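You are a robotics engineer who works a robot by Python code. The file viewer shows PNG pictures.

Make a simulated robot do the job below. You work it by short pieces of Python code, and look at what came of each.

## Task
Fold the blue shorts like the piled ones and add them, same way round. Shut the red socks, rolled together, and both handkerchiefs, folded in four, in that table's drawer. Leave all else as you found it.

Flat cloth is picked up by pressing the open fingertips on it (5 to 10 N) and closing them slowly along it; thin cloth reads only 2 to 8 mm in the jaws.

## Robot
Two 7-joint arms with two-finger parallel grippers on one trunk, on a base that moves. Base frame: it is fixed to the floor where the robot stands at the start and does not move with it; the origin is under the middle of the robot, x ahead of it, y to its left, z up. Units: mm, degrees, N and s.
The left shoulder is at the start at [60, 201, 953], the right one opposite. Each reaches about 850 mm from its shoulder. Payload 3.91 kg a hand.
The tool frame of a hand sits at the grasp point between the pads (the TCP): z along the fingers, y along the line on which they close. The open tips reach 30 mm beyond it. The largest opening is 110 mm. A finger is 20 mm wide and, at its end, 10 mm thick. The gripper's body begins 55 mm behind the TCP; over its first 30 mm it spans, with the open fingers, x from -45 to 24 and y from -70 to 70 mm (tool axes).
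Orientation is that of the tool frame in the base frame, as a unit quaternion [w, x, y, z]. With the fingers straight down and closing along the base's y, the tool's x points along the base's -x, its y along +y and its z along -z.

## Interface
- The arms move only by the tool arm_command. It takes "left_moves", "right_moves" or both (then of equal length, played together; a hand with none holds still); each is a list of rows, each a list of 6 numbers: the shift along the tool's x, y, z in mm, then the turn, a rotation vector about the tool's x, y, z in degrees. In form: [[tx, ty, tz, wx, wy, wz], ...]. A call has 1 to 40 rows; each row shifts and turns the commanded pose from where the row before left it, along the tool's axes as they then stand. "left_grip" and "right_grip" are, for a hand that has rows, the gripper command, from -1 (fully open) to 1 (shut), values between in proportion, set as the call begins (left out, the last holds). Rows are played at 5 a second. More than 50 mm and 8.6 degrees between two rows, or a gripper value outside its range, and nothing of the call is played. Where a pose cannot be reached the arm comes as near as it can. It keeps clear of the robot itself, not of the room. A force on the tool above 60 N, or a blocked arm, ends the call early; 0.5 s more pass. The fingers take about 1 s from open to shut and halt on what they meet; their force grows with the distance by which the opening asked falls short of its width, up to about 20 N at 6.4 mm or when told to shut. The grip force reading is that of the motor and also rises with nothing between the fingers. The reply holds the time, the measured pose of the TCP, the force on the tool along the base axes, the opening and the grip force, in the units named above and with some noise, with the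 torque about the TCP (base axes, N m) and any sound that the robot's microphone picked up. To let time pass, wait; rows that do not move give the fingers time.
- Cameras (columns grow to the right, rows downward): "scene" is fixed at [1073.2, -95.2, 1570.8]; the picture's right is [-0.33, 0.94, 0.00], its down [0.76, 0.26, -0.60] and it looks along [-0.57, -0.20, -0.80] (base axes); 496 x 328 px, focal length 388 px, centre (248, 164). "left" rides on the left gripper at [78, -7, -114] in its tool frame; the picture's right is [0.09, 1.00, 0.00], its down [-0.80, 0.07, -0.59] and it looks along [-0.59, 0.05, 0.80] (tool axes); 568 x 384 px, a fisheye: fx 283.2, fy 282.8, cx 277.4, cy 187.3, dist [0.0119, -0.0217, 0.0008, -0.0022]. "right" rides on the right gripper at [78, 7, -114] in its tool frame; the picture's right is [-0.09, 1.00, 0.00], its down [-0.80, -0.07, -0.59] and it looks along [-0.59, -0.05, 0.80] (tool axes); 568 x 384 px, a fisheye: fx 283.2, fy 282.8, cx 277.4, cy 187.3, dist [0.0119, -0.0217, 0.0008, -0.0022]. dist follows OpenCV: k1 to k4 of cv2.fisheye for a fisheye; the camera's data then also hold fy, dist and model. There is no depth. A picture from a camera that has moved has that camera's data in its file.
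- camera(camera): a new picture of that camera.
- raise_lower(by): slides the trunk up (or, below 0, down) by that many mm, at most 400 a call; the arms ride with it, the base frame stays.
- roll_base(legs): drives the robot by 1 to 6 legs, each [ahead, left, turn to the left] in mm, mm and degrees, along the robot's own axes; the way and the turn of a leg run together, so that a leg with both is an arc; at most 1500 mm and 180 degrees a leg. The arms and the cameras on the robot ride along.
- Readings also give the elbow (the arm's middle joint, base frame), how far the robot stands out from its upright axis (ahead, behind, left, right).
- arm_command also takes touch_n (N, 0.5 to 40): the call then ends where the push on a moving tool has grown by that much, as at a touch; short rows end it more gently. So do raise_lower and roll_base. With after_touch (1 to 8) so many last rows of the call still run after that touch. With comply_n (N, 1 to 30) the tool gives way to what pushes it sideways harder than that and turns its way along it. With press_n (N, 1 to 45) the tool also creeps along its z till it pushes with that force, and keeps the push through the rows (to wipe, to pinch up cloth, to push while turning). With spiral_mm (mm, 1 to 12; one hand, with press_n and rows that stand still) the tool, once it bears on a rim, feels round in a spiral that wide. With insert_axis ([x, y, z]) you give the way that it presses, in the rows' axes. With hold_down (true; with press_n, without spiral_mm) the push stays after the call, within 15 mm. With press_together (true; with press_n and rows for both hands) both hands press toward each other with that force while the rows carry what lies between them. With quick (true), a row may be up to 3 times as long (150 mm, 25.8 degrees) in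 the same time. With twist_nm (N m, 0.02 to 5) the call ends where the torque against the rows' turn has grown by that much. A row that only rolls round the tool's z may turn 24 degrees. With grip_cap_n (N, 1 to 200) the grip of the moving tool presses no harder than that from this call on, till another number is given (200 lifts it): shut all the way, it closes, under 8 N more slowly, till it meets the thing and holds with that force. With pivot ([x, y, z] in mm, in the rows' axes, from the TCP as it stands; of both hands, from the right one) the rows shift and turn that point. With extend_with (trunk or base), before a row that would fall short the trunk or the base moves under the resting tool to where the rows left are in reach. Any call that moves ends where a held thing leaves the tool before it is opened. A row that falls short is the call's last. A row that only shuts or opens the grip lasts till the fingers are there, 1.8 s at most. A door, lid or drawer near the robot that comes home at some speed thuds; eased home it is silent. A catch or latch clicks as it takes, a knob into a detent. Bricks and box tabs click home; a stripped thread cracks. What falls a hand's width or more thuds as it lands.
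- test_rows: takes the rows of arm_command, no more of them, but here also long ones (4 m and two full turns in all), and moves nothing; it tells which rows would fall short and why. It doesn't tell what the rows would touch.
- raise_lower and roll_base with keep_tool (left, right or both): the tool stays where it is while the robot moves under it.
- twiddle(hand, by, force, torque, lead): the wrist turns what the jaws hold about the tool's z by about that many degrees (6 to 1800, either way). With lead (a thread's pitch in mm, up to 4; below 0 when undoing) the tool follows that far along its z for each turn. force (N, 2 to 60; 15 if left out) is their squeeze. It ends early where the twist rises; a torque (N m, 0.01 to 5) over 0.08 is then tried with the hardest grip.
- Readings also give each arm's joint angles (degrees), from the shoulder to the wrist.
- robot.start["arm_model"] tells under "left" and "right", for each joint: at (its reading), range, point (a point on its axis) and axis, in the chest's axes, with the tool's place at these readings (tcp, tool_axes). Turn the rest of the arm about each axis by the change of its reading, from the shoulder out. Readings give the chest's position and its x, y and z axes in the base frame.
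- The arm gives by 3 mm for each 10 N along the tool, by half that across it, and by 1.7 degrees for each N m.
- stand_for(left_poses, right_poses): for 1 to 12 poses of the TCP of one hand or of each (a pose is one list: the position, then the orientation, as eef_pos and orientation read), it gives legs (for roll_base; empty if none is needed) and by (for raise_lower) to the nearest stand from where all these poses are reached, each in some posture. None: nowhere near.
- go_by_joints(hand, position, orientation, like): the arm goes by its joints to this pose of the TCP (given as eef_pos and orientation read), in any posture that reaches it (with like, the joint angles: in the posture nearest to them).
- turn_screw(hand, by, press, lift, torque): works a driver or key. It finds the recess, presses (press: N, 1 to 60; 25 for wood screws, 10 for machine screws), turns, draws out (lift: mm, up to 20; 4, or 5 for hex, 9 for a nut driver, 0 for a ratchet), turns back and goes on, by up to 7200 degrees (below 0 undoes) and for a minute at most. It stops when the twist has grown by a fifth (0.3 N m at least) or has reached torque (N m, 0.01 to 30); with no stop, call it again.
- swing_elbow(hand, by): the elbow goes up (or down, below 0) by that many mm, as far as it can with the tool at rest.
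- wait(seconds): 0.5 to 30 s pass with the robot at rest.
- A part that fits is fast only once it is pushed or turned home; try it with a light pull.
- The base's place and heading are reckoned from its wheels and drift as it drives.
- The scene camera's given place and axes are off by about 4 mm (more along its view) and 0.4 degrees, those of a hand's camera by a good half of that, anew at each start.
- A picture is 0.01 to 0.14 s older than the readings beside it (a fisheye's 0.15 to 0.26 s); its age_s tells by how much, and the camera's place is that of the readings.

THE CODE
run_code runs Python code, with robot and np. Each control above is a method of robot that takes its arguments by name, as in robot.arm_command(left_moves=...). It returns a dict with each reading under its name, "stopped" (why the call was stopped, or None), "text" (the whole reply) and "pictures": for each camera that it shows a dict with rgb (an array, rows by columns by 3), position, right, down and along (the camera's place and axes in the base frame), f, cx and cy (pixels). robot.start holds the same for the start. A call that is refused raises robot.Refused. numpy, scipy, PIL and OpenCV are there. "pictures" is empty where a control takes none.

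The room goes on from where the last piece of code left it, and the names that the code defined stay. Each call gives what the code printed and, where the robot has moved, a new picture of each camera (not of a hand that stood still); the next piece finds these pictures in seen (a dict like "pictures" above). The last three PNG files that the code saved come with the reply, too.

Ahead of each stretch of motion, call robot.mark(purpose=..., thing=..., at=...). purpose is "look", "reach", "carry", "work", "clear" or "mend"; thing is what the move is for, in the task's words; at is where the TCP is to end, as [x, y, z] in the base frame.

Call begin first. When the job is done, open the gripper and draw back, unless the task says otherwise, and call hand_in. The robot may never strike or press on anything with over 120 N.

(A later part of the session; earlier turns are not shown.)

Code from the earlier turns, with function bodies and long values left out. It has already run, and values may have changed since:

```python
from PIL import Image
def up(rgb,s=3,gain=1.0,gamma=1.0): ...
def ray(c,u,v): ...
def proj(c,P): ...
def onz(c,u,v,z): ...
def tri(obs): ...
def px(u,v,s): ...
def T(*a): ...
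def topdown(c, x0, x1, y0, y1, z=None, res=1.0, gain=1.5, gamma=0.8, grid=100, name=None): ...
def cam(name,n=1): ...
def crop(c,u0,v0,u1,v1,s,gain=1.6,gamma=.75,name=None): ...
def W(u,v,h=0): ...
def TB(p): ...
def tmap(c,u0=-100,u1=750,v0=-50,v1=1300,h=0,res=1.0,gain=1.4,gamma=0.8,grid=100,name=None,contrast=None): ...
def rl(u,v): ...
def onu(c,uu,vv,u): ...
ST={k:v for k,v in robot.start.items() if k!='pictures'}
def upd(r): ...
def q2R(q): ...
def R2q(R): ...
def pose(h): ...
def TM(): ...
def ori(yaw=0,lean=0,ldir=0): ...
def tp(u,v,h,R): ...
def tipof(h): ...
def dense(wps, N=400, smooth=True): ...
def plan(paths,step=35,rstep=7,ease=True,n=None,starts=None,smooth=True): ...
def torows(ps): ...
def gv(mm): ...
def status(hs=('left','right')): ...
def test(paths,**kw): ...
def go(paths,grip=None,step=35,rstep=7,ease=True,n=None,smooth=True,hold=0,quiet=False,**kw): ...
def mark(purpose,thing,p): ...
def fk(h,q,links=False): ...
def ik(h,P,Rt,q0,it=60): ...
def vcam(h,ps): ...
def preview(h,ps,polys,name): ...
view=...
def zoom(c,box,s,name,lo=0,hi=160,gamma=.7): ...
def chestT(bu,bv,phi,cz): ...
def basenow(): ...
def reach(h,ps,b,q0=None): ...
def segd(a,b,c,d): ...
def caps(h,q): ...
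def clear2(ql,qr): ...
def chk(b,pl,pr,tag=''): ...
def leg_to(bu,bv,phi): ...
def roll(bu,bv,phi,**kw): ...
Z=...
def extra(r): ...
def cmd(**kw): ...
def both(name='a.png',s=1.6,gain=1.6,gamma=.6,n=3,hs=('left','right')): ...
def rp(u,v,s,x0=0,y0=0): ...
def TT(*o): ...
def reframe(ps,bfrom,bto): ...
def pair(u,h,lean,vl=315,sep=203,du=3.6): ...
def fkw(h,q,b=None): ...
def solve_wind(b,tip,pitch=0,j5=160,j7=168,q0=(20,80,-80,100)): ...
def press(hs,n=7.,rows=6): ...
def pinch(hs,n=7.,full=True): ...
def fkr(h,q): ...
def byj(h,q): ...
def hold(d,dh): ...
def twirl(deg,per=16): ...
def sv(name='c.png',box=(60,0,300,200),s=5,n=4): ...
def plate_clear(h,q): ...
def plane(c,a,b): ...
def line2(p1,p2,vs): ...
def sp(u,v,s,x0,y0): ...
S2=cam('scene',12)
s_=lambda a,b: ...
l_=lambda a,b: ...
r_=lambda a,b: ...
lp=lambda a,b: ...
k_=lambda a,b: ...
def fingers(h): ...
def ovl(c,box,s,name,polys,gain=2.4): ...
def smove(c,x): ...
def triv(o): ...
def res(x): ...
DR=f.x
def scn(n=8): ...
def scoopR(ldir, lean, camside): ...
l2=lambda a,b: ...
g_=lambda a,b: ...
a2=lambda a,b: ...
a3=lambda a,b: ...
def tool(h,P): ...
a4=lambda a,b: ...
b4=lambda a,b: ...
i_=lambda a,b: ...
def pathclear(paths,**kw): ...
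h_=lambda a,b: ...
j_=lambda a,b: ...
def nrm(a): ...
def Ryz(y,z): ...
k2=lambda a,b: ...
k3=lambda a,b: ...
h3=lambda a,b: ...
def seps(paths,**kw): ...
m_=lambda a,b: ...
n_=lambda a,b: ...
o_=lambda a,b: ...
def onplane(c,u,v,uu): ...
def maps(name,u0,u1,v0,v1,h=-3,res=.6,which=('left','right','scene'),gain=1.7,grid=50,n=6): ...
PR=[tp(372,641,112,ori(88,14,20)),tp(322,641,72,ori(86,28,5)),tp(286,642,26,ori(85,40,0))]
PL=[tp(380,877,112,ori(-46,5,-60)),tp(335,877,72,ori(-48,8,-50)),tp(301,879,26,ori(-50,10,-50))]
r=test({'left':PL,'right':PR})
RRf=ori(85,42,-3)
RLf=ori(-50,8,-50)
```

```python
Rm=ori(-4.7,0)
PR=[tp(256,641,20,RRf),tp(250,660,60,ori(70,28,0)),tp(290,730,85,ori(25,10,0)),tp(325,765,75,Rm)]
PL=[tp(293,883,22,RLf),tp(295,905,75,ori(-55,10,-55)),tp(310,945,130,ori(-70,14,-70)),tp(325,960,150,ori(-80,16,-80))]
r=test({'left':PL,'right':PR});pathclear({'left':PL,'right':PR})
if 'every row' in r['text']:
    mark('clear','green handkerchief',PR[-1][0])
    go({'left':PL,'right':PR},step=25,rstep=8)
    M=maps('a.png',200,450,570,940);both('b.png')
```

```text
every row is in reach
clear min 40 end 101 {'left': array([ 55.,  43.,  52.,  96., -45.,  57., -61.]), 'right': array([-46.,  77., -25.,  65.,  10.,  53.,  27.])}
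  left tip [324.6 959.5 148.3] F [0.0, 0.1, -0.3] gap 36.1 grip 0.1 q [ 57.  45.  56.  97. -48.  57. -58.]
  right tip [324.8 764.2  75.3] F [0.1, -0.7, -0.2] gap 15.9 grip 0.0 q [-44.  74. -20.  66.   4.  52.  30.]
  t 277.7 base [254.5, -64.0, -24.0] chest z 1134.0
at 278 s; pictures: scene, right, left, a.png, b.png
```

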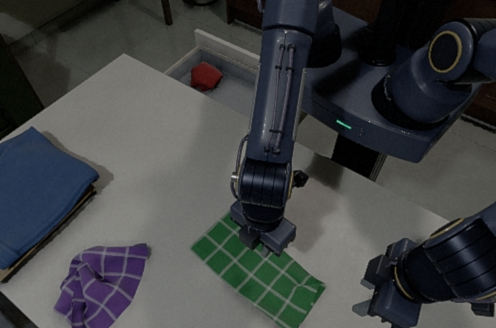

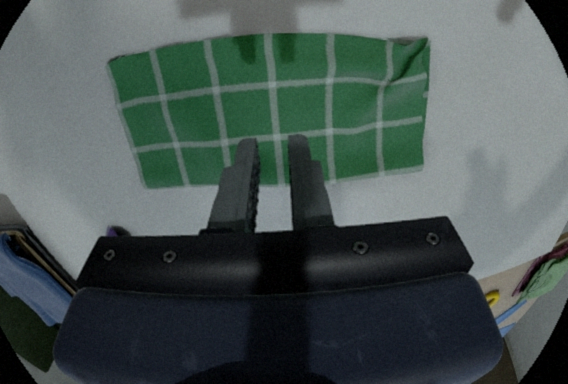

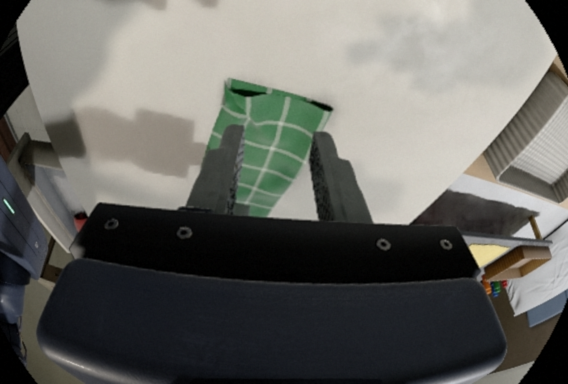

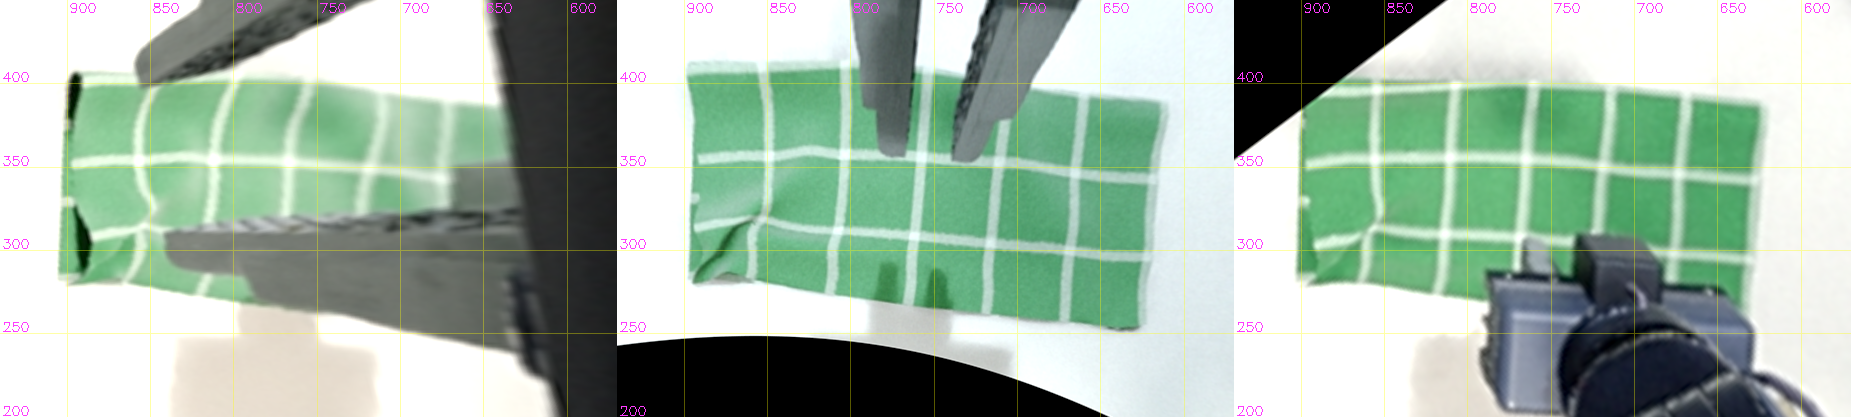

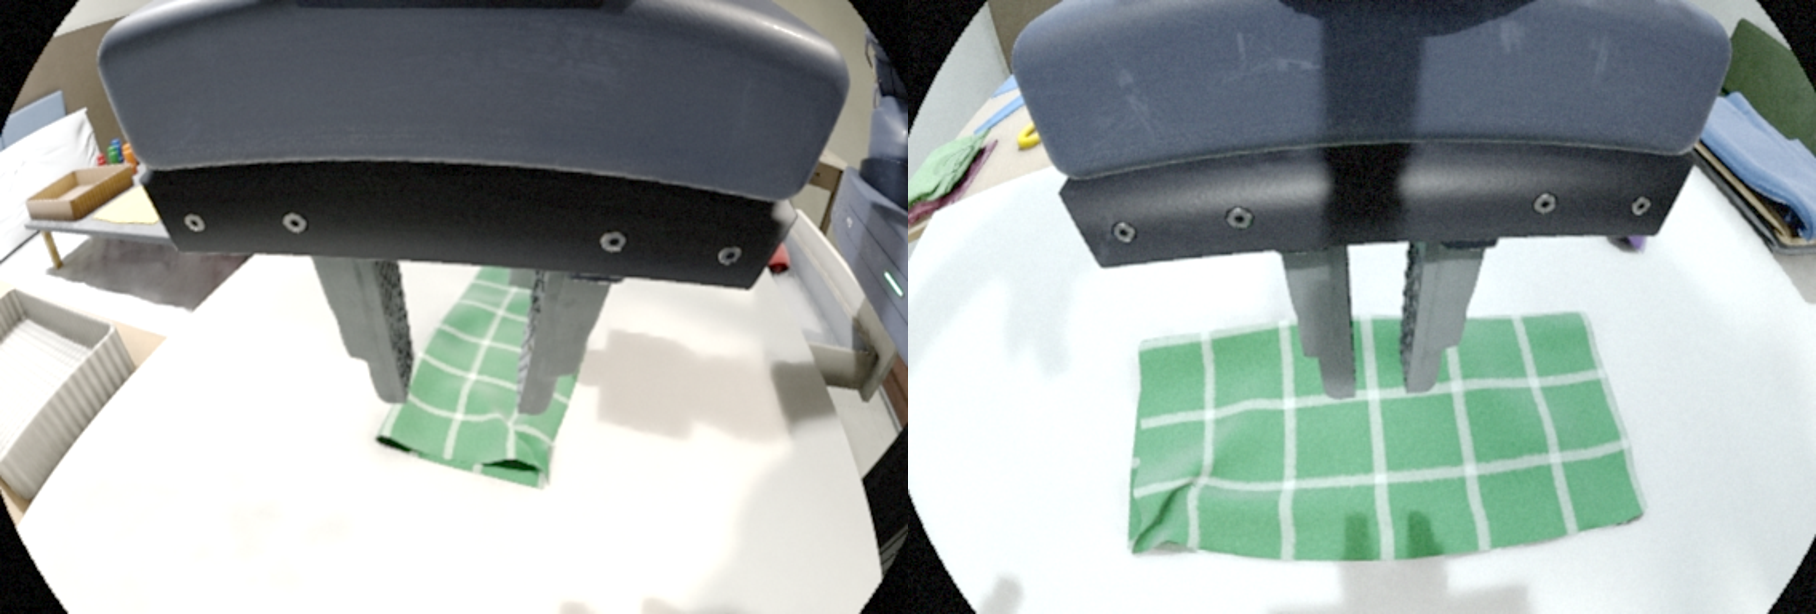

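```python
tmap(smove(S2,DR),-300,50,80,620,h=-125,res=.6,grid=50,gain=2.2,name='a.png')
UC=-82
PD=[tp(335,763,10,Rm),tp(330,755,150,Rm),tp(170,540,175,ori(0,5,90)),tp(10,400,150,ori(0,14,90)),tp(UC,392,40,ori(0,20,90)),tp(UC,392,-15,ori(0,22,90)),tp(UC,340,-70,ori(0,30,90)),tp(UC,278,-124,ori(0,36,90))]
r=test({'right':PD[:5]});r=test({'right':PD},step=60,rstep=12)
q=np.array(ST['right_joint angles']);b=basenow();c0,Rc=chestT(*b)
for ps in plan({'right':PD},step=60,rstep=12)['right']:
    q=reach('right',ps,b,q)[0];cp=caps('right',q)
    print(TB(ps[0]).round(),q.round(),plate_clear('right',q),'elbow',TB(c0+Rc@cp[0][1]).round(),'wrist',TB(c0+Rc@cp[1][1]).round())
```

```text
every row is in reach
every row is in reach
[325. 764. 105.] [-43.  75. -20.  65.   4.  53.  30.] 225 elbow [100. 658. 497.] wrist [325. 765. 310.]
[329. 764.  74.] [-42.  79. -19.  63.   4.  51.  30.] 227 elbow [110. 661. 475.] wrist [329. 764. 279.]
[335. 762.  62.] [-41.  81. -19.  61.   3.  51.  30.] 232 elbow [116. 659. 465.] wrist [334. 762. 267.]
[333. 760. 119.] [-42.  74. -20.  63.   3.  55.  30.] 236 elbow [101. 651. 502.] wrist [333. 760. 324.]
[331. 756. 176.] [-44.  68. -20.  64.   3.  61.  30.] 251 elbow [ 84. 640. 534.] wrist [331. 756. 381.]
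[302. 713. 193.] [-43.  59. -20.  78.   2.  55.  25.] 238 elbow [ 64. 606. 574.] wrist [301. 707. 398.]
[269. 666. 199.] [-42.  51. -21.  90.   1.  50.  21.] 219 elbow [ 44. 572. 602.] wrist [269. 657. 404.]
[236. 620. 202.] [-39.  43. -22. 101.  -1.  45.  17.] 199 elbow [ 22. 538. 623.] wrist [236. 608. 407.]
[201. 575. 204.] [-36.  36. -23. 110.  -3.  42.  12.] 178 elbow [ -2. 504. 639.] wrist [201. 560. 409.]
[164. 531. 205.] [-32.  28. -25. 119.  -5.  39.   6.] 157 elbow [-30. 470. 649.] wrist [164. 512. 409.]
[127. 488. 203.] [-25.  21. -26. 125.  -5.  37.  -3.] 136 elbow [-60. 437. 655.] wrist [127. 461. 406.]
[ 88. 446. 197.] [-17.  15. -28. 130.  -6.  36. -14.] 117 elbow [-90. 412. 656.] wrist [ 88. 412. 400.]
[ 46. 409. 189.] [ -7.  11. -31. 134.  -5.  35. -27.] 86 elbow [-115.  396.  655.] wrist [ 46. 367. 389.]
[ -5. 390. 172.] [  4.   9. -34. 138.  -1.  33. -44.] 60 elbow [-127.  386.  653.] wrist [ -5. 338. 371.]
[-48. 385. 136.] [ 20.  15. -32. 141.   9.  25. -67.] 36 elbow [-100.  360.  637.] wrist [-48. 325. 332.]
[-78. 382.  88.] [ 45.  25. -17. 141.  16.  16. -84.] 27 elbow [-87. 298. 593.] wrist [-78. 315. 282.]
[-82. 381.  31.] [ 57.  39.  -9. 135.  22.   9. -92.] 32 elbow [-80. 240. 527.] wrist [-82. 307. 222.]
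[-82. 359. -18.] [ 61.  49.  -8. 124.  20.  15. -93.] 62 elbow [-78. 210. 473.] wrist [-82. 269. 166.]
[-82. 315. -54.] [ 63.  56. -10. 109.  17.  29. -93.] 120 elbow [-75. 197. 434.] wrist [-82. 209. 122.]
[-82. 278. -85.] [ 65.  62. -11.  95.  16.  39. -92.] 170 elbow [-76. 187. 395.] wrist [-82. 162.  84.]
[ -82.  260. -100.] [ 66.  66. -11.  88.  15.  44. -91.] 195 elbow [-77. 184. 375.] wrist [-82. 140.  66.]
at 278 s; pictures: scene, a.png
```

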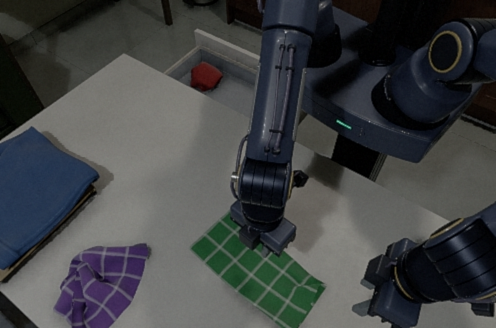

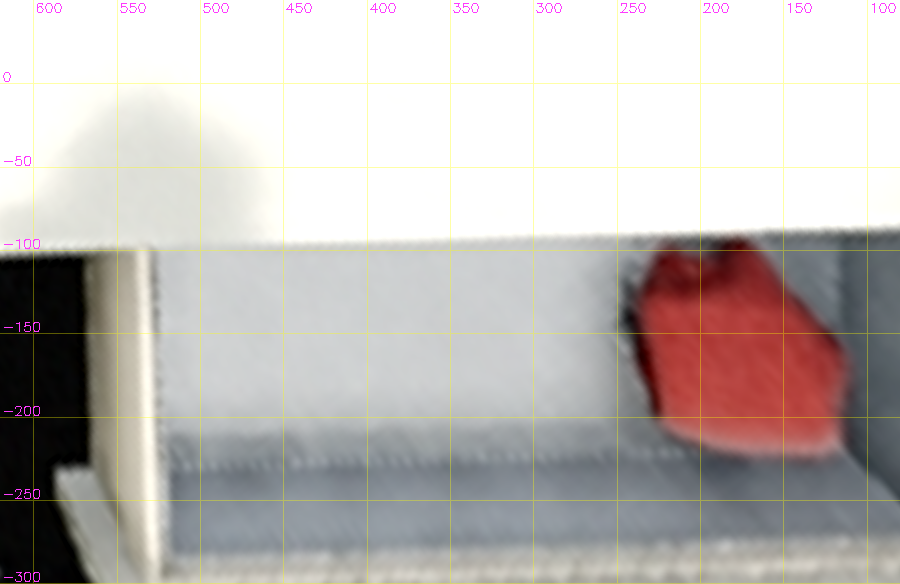

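```python
G=tp(335,763,6,Rm)
mark('reach','green handkerchief',G[0])
go({'right':[G]},grip={'right':44},step=25)
press(['right'])
pinch(['right'])
both('b.png')
```

```text
right tip [335.1 763.2   5.4] F [0.1, -0.6, -0.3] gap 43.7 grip 0.1 q [-40.  83. -20.  61.   5.  48.  30.]
  t 279.2 base [254.4, -64.0, -24.0] chest z 1134.0
  right tip [335.4 763.5  -2.5] F [-0.6, -0.6, 8.8] gap 43.7 grip 0.4 q [-40.  85. -20.  60.   4.  47.  30.]
  t 280.6 base [254.4, -64.0, -24.0] chest z 1134.1
  right tip [336.  763.2  -2.5] F [-1.2, -0.9, 10.0] gap 2.1 grip 18.3 q [-40.  85. -20.  60.   4.  47.  30.]
  t 283.7 base [254.5, -64.0, -24.0] chest z 1134.0
  right tip [335.9 763.2  -2.5] F [-0.5, -0.8, 8.6] gap 2.1 grip 18.7 q [-40.  85. -20.  60.   4.  47.  30.]
  t 284.0 base [254.4, -64.0, -24.0] chest z 1134.1
at 284 s; pictures: scene, right, b.png
```

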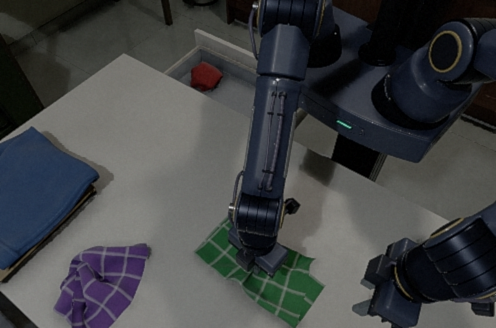

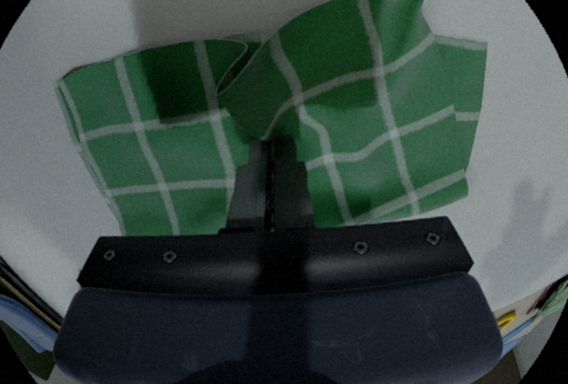

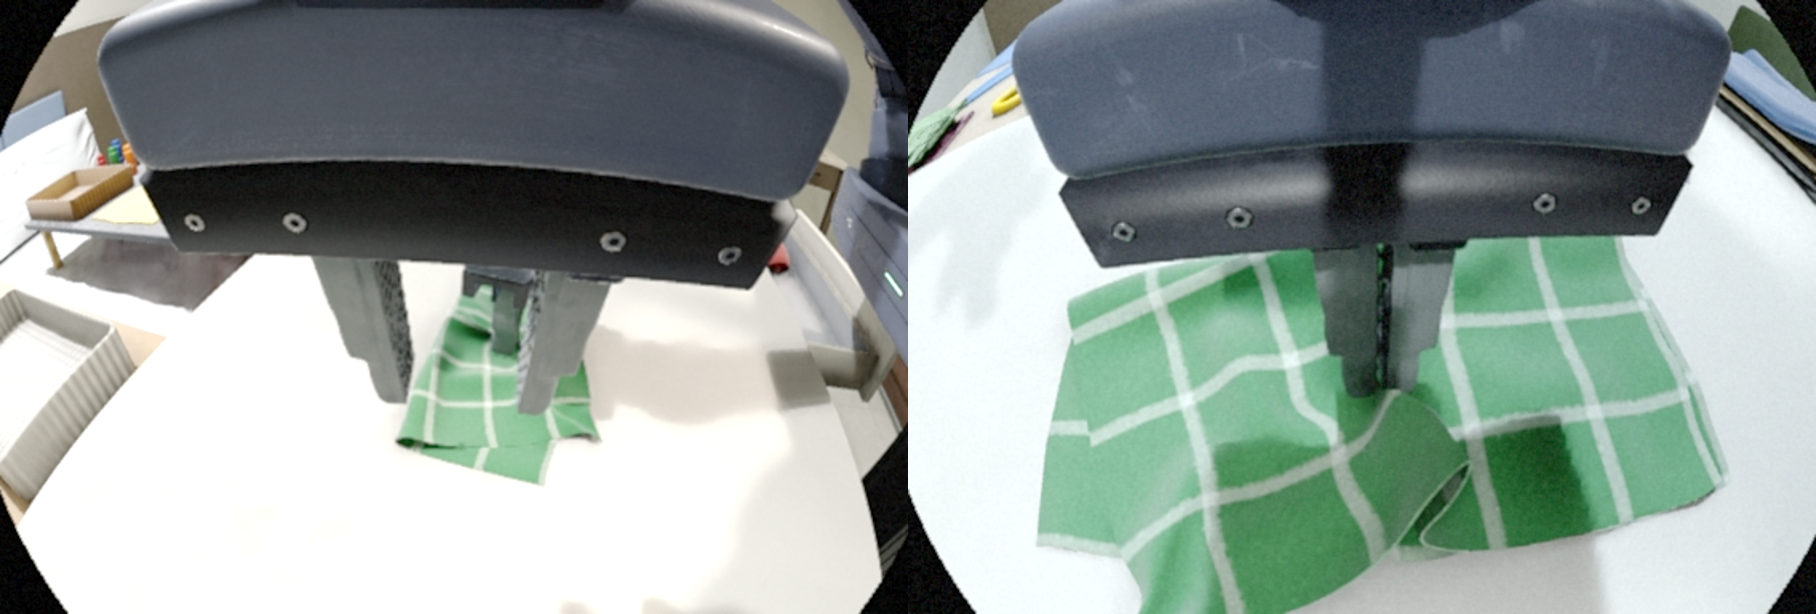

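```python
M=maps('a.png',200,450,570,940)
```

```text
at 284 s; pictures: a.png
```

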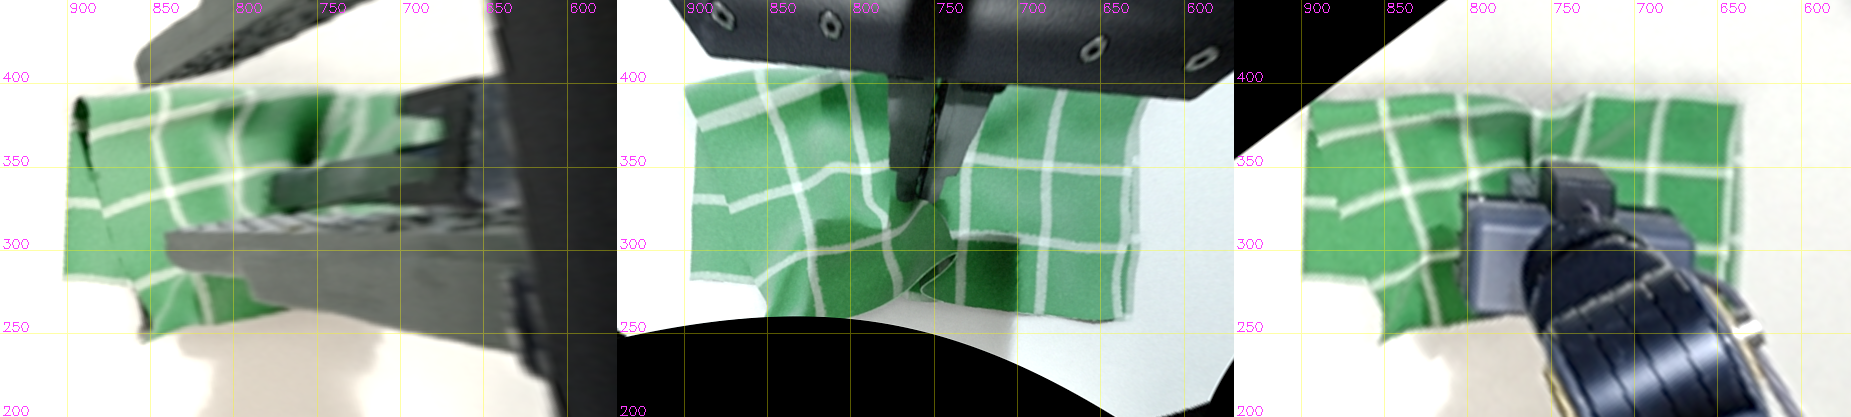

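```python
mark('mend','green handkerchief',pose('right')[0])
cmd(right_moves=[Z]*4,right_grip=gv(46),press_n=5);status(['right'])
M=maps('a.png',200,450,570,940);both('b.png')
```

```text
right tip [335.5 764.   -2.4] F [0.8, 0.3, 4.0] gap 45.8 grip 0.1 q [-40.  85. -19.  60.   4.  47.  30.]
  t 285.8 base [254.4, -64.0, -24.0] chest z 1134.0
at 286 s; pictures: scene, right, a.png, b.png
```

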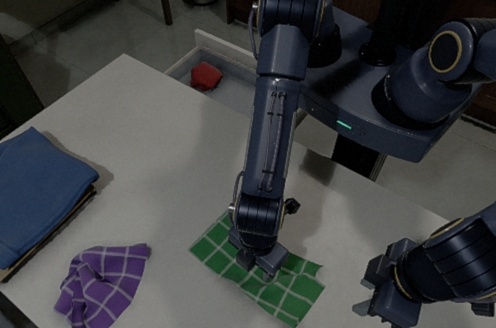

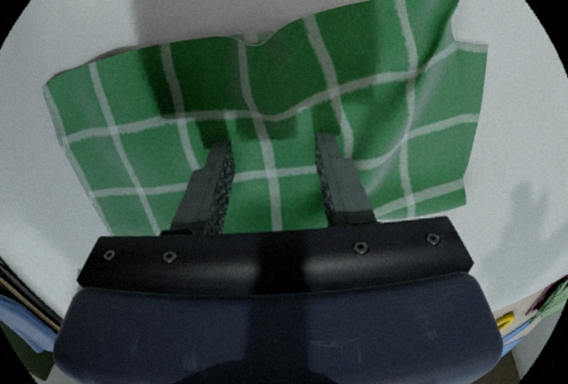

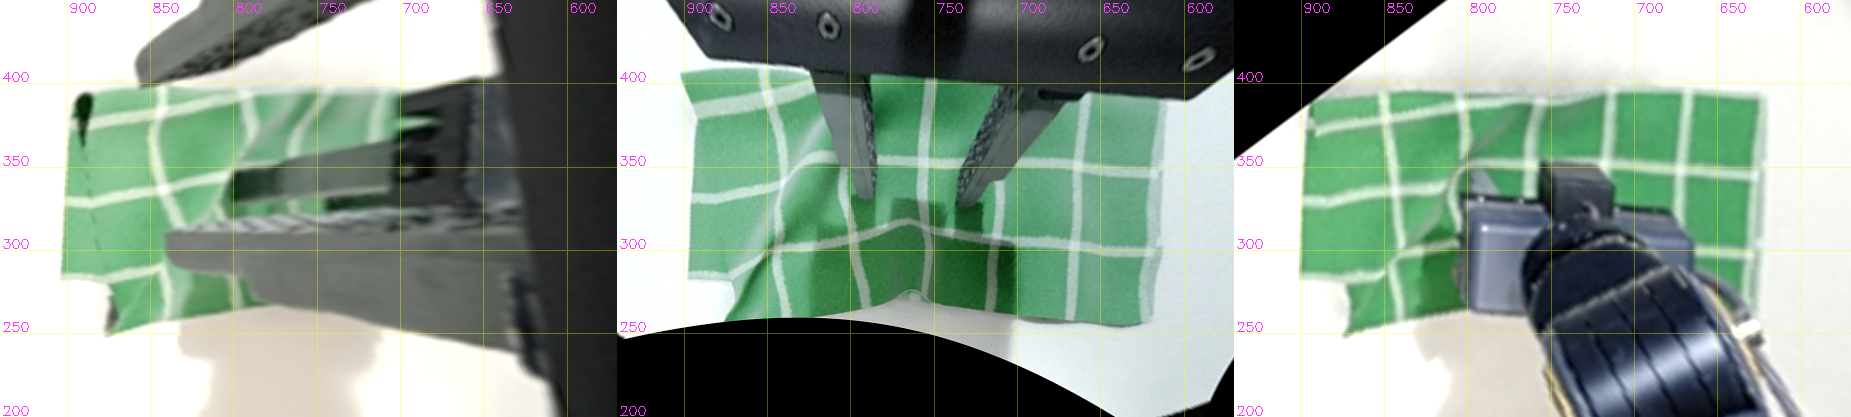

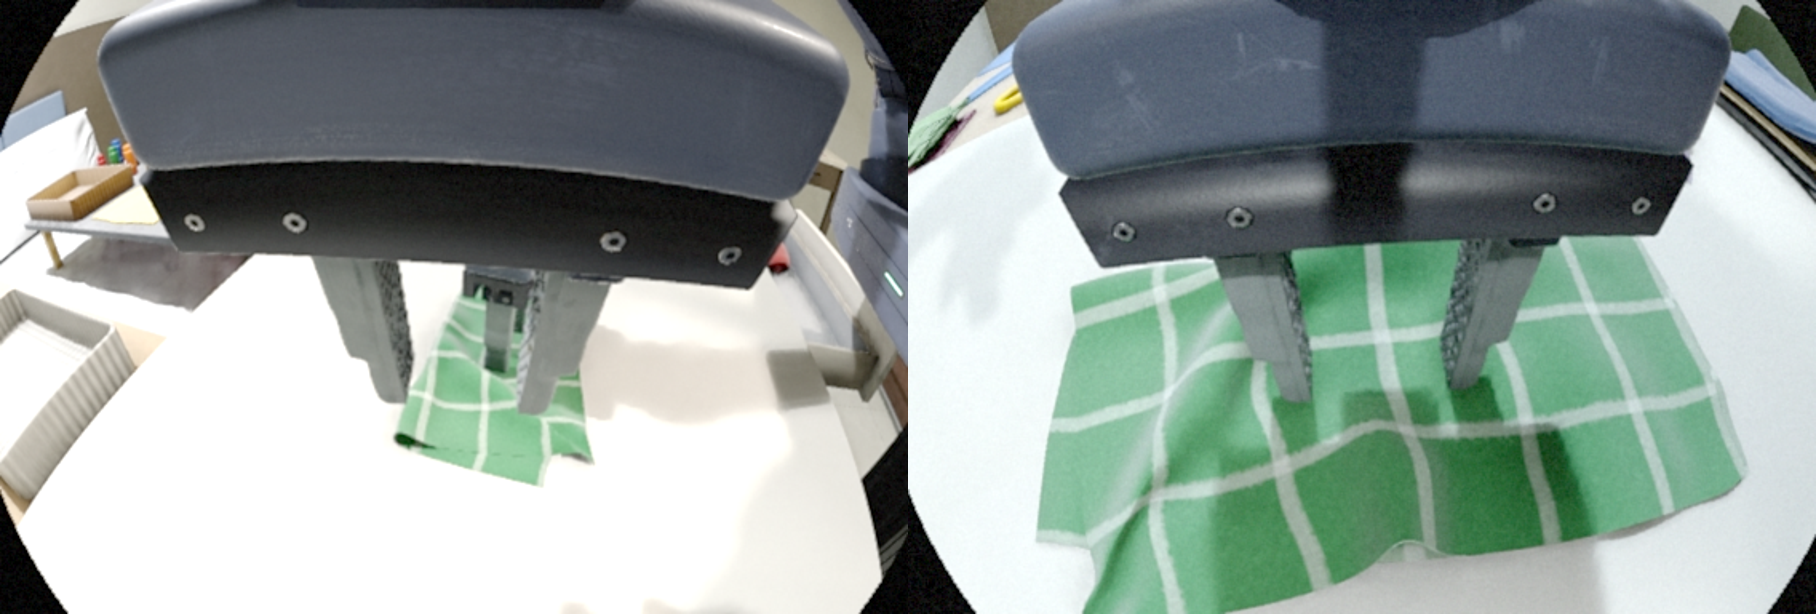

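```python
RLd=ori(-84,0);RRe=ori(-4,2,90)
PR=[tp(335,763,22,Rm),tp(328,700,42,Rm),tp(324,641,14,RRe)]
PL=[tp(325,945,120,ori(-81,12,-80)),tp(325,895,50,ori(-83,4,-80)),tp(325,866,7,RLd)]
r=test({'left':PL,'right':PR});pathclear({'left':PL,'right':PR})
if 'every row' in r['text']:
    mark('mend','green handkerchief',PL[-1][0])
    go({'left':PL,'right':PR},grip={'left':52},step=25)
    M=maps('a.png',200,450,570,940);both('b.png')
```

```text
every row is in reach
clear min 74 end 99 {'left': array([ 28.,  62.,  31.,  94., -70.,  50., -31.]), 'right': array([-28.,  72., -18.,  77.,   0.,  39.,  18.])}
  left tip [324.3 866.3   7.2] F [0.0, 0.4, -0.3] gap 52.0 grip 0.1 q [ 30.  63.  34.  95. -74.  53. -30.]
  right tip [323.2 640.6  11.7] F [0.4, -0.6, 0.1] gap 46.3 grip 0.1 q [-29.  72. -19.  79.   2.  37.  17.]
  t 288.1 base [254.5, -64.0, -24.0] chest z 1135.4
at 288 s; pictures: scene, right, left, a.png, b.png
```

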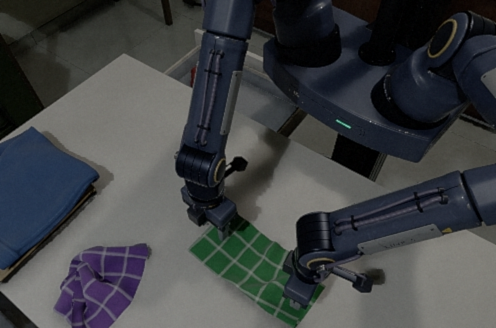

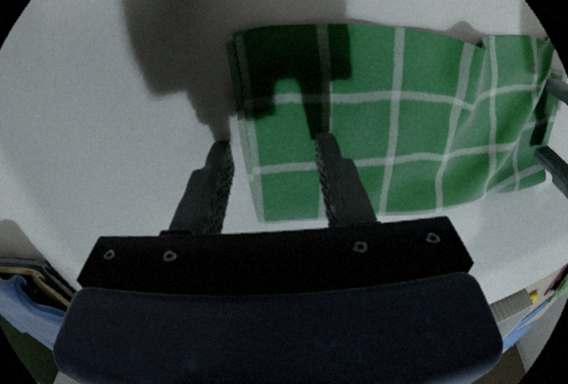

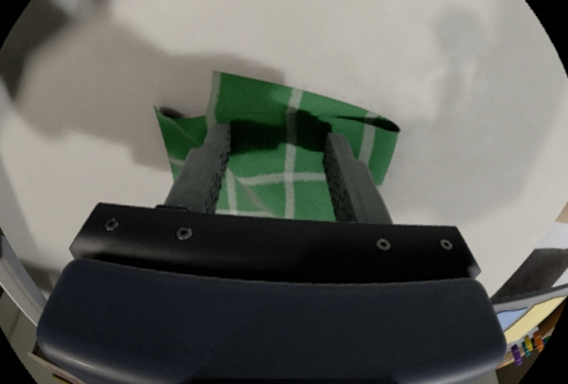

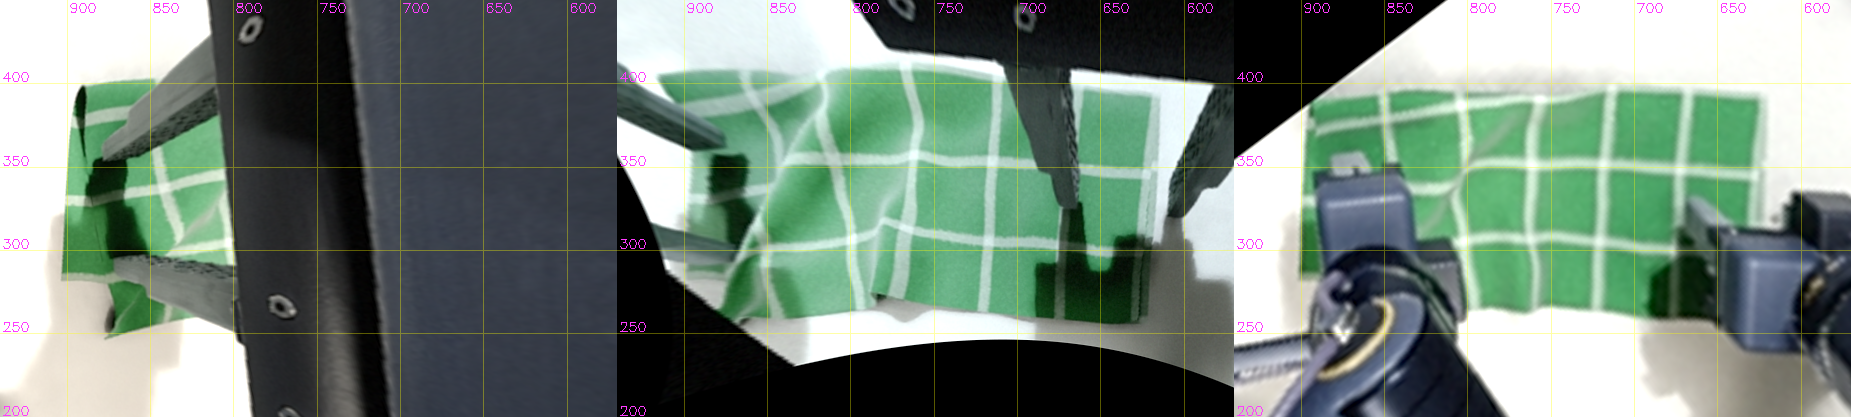

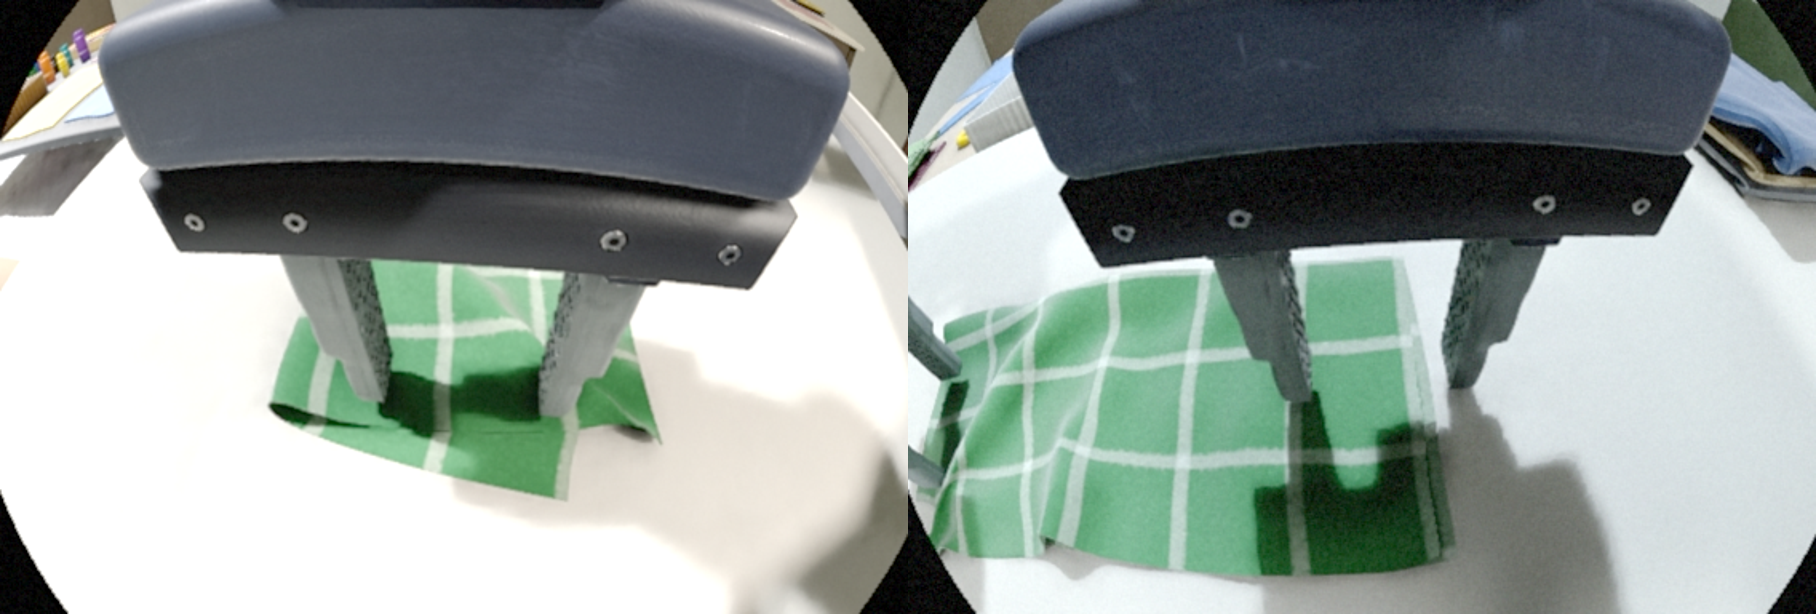

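```python
go({'left':[tp(324.3,866.3,2,RLd)],'right':[tp(323.2,641.5,2,RRe)]},n=1,quiet=True)
press(['left','right'],n=5,rows=5)
pl0=pose('left');t0=tipof('left')
pl=plan({'left':[tp(t0[0]+23,t0[1]+15,t0[2],ori(-94,0))]},step=7)
rows=torows(pl['left'])
cmd(left_moves=rows,right_moves=[Z]*len(rows),press_n=5);status()
M=maps('a.png',200,450,570,940);both('b.png')
```

```text
left tip [324.6 866.4  -2.3] F [-0.3, 1.0, 7.1] gap 52.0 grip 0.1 q [ 30.  64.  33.  94. -74.  52. -29.]
  right tip [322.7 641.4  -2.9] F [-1.6, -0.1, 7.5] gap 46.3 grip 0.0 q [-28.  74. -19.  77.   2.  37.  17.]
  t 290.0 base [254.4, -64.0, -24.0] chest z 1135.6
  left tip [347.4 880.9  -2.2] F [-1.3, 0.0, 4.8] gap 52.0 grip 0.0 q [ 31.  66.  35.  89. -73.  54. -45.]
  right tip [322.7 641.5  -2.9] F [-1.2, -0.3, 4.6] gap 46.3 grip 0.2 q [-28.  74. -19.  77.   2.  37.  16.]
  t 291.7 base [254.5, -64.0, -24.0] chest z 1135.4
at 292 s; pictures: scene, right, left, a.png, b.png
```

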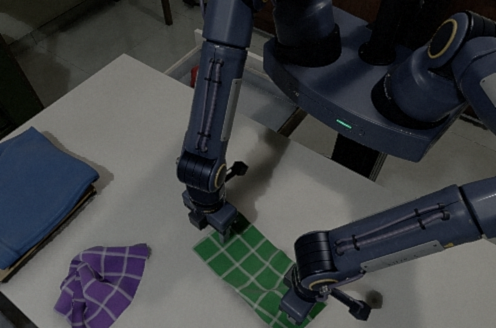

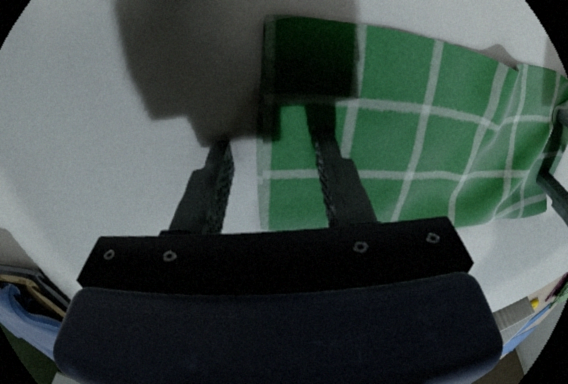

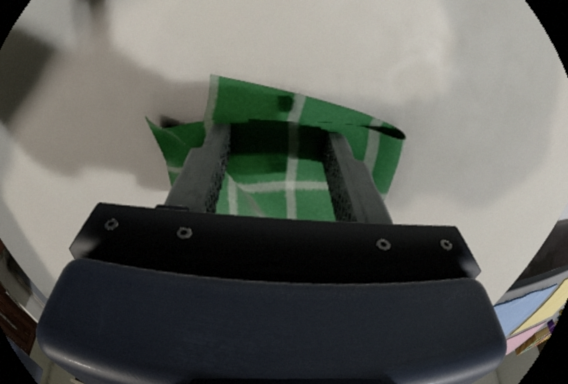

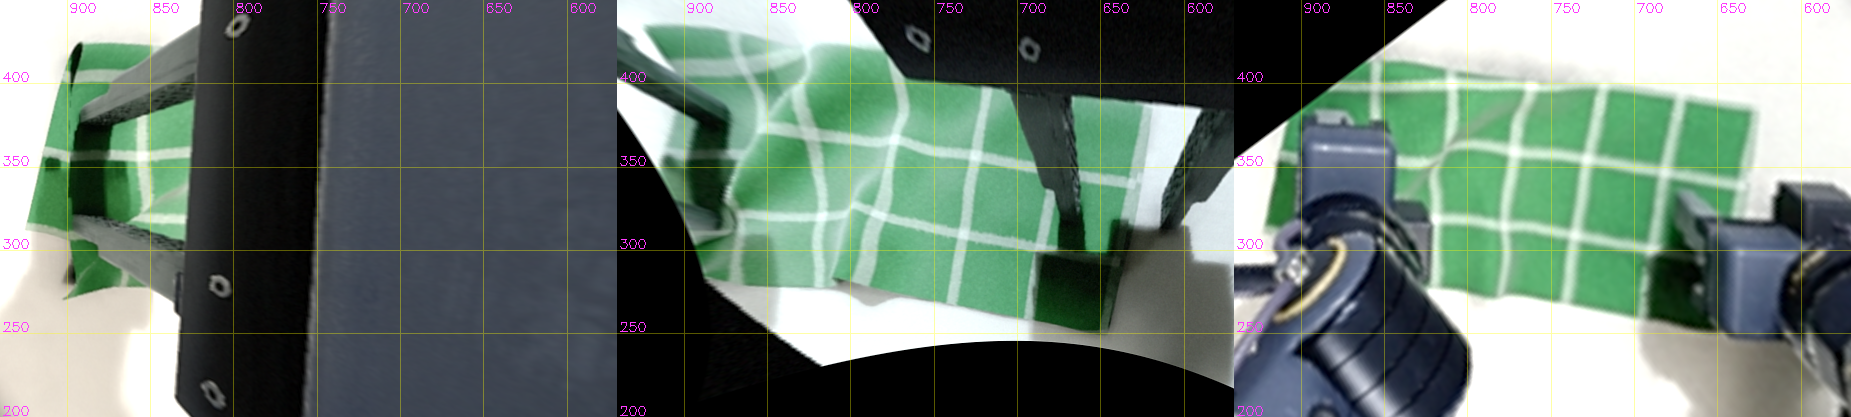

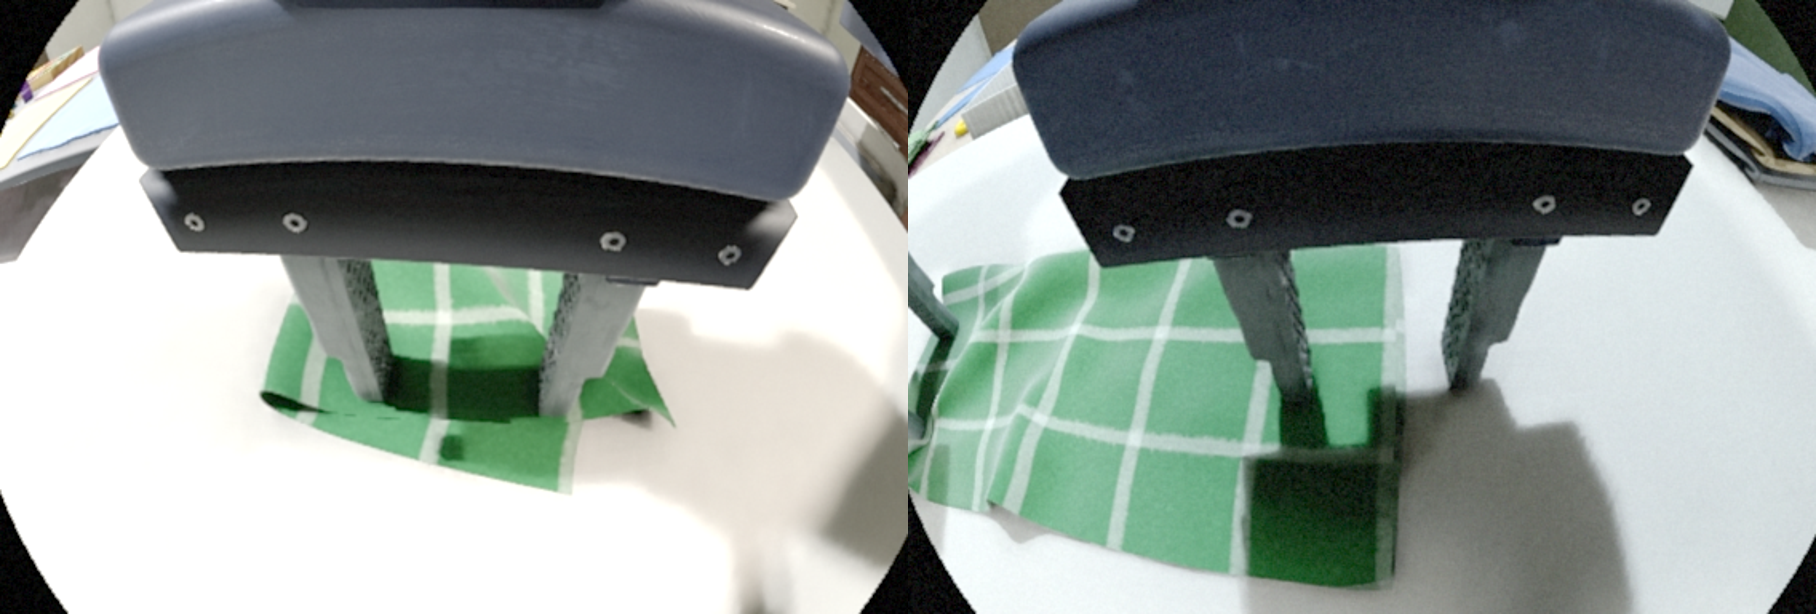

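```python
RLc=ori(-42,0)
PL=[tp(347,881,18,ori(-94,0)),tp(315,888,32,ori(-68,0)),tp(285,890,16,RLc),tp(285,890,3,RLc)]
r=test({'left':PL})
if 'every row' in r['text']:
    mark('mend','green handkerchief',PL[-1][0])
    go({'left':PL[:1]},n=1,quiet=True)
    go({'left':PL[1:]},grip={'left':34},step=22,rstep=8)
    c=cam('left',5);view(c,2,name='a.png')
```

```text
every row is in reach
  left tip [285.6 889.8   2.5] F [0.1, 0.1, -0.5] gap 34.1 grip 0.0 q [ 30.  57.  27. 104. -74.  44.  15.]
  t 294.5 base [254.5, -64.0, -24.0] chest z 1135.6
at 295 s; pictures: scene, left, a.png
```

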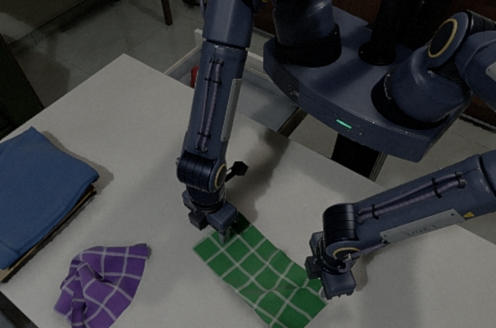

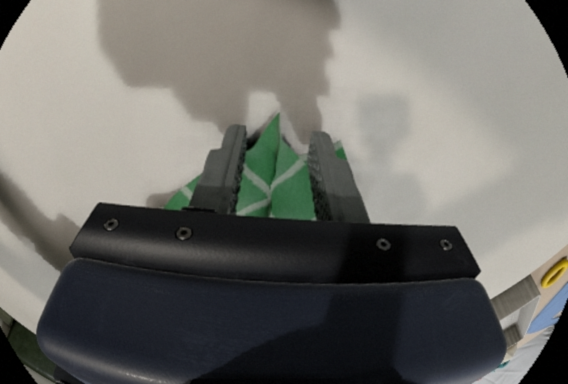

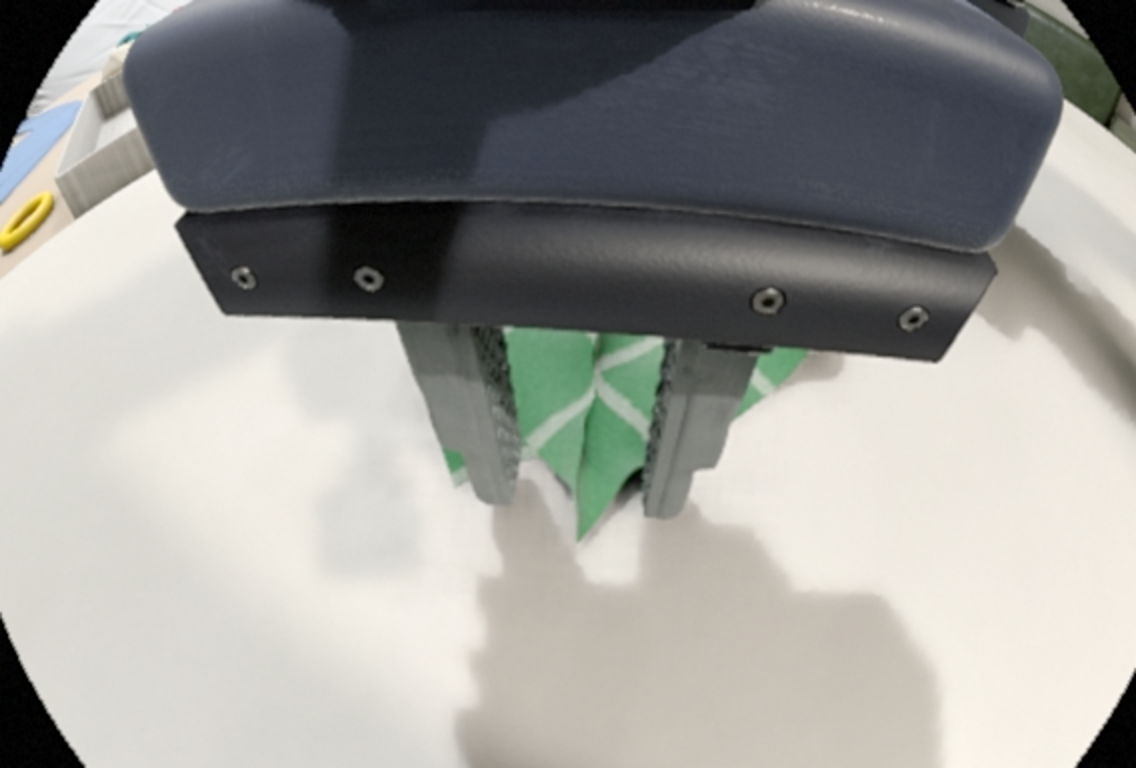

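```python
cmd(left_moves=[[0,0,1.5,0,0,0],Z,Z,Z,Z],left_grip=1,grip_cap_n=200);status(['left'])
c=cam('left',4);view(c,2,name='a.png')
```

```text
left tip [285.8 889.8   1.1] F [0.0, 0.4, -0.1] gap 1.8 grip 20.2 q [ 30.  58.  27. 103. -74.  44.  15.]
  t 295.8 base [254.4, -64.0, -24.0] chest z 1135.6
at 296 s; pictures: scene, left, a.png
```

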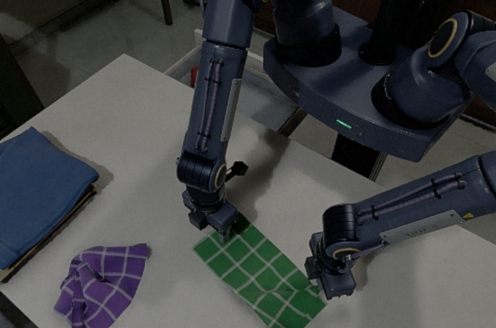

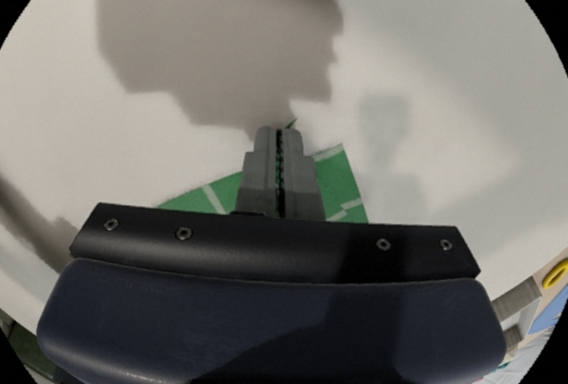

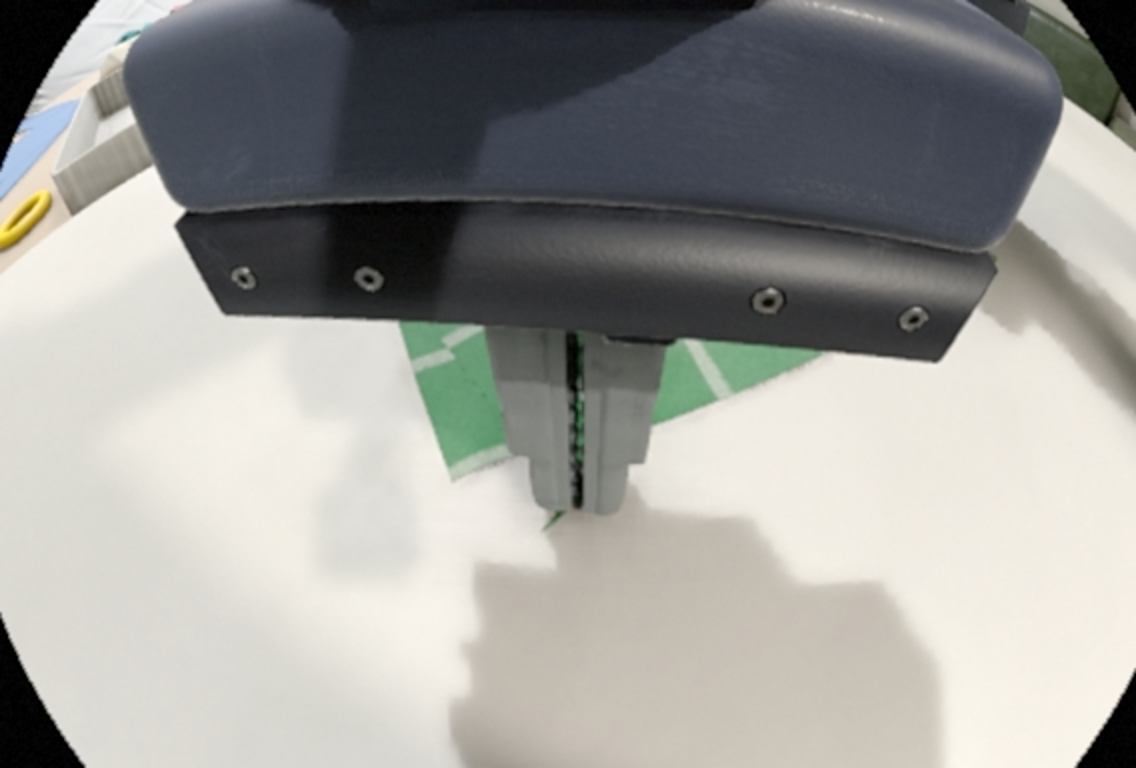

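```python
PL=[tp(300,892,32,ori(-46,0)),tp(338,890,55,ori(-52,0)),tp(330,901,28,ori(-56,0)),tp(325,906,10,ori(-57,0))]
mark('mend','green handkerchief',PL[-1][0])
go({'left':PL},step=18)
M=maps('a.png',200,470,590,960);both('b.png')
```

```text
>> stopped in row 8 (left hand): the held thing left the tool; the commanded pose is now the measured one
STOPPED stopped in row 8 (left hand): the held thing left the tool; the commanded pose is now the measured one
  left tip [327.7 903.5  20.2] F [0.0, 0.5, -0.2] gap 0.0 grip 14.5 q [ 32.  58.  32.  95. -69.  50.  -9.]
  t 298.2 base [254.5, -64.0, -24.0] chest z 1134.3
  off by left [ 1.9 -3.1 10.2]
at 298 s; pictures: scene, left, a.png, b.png
```

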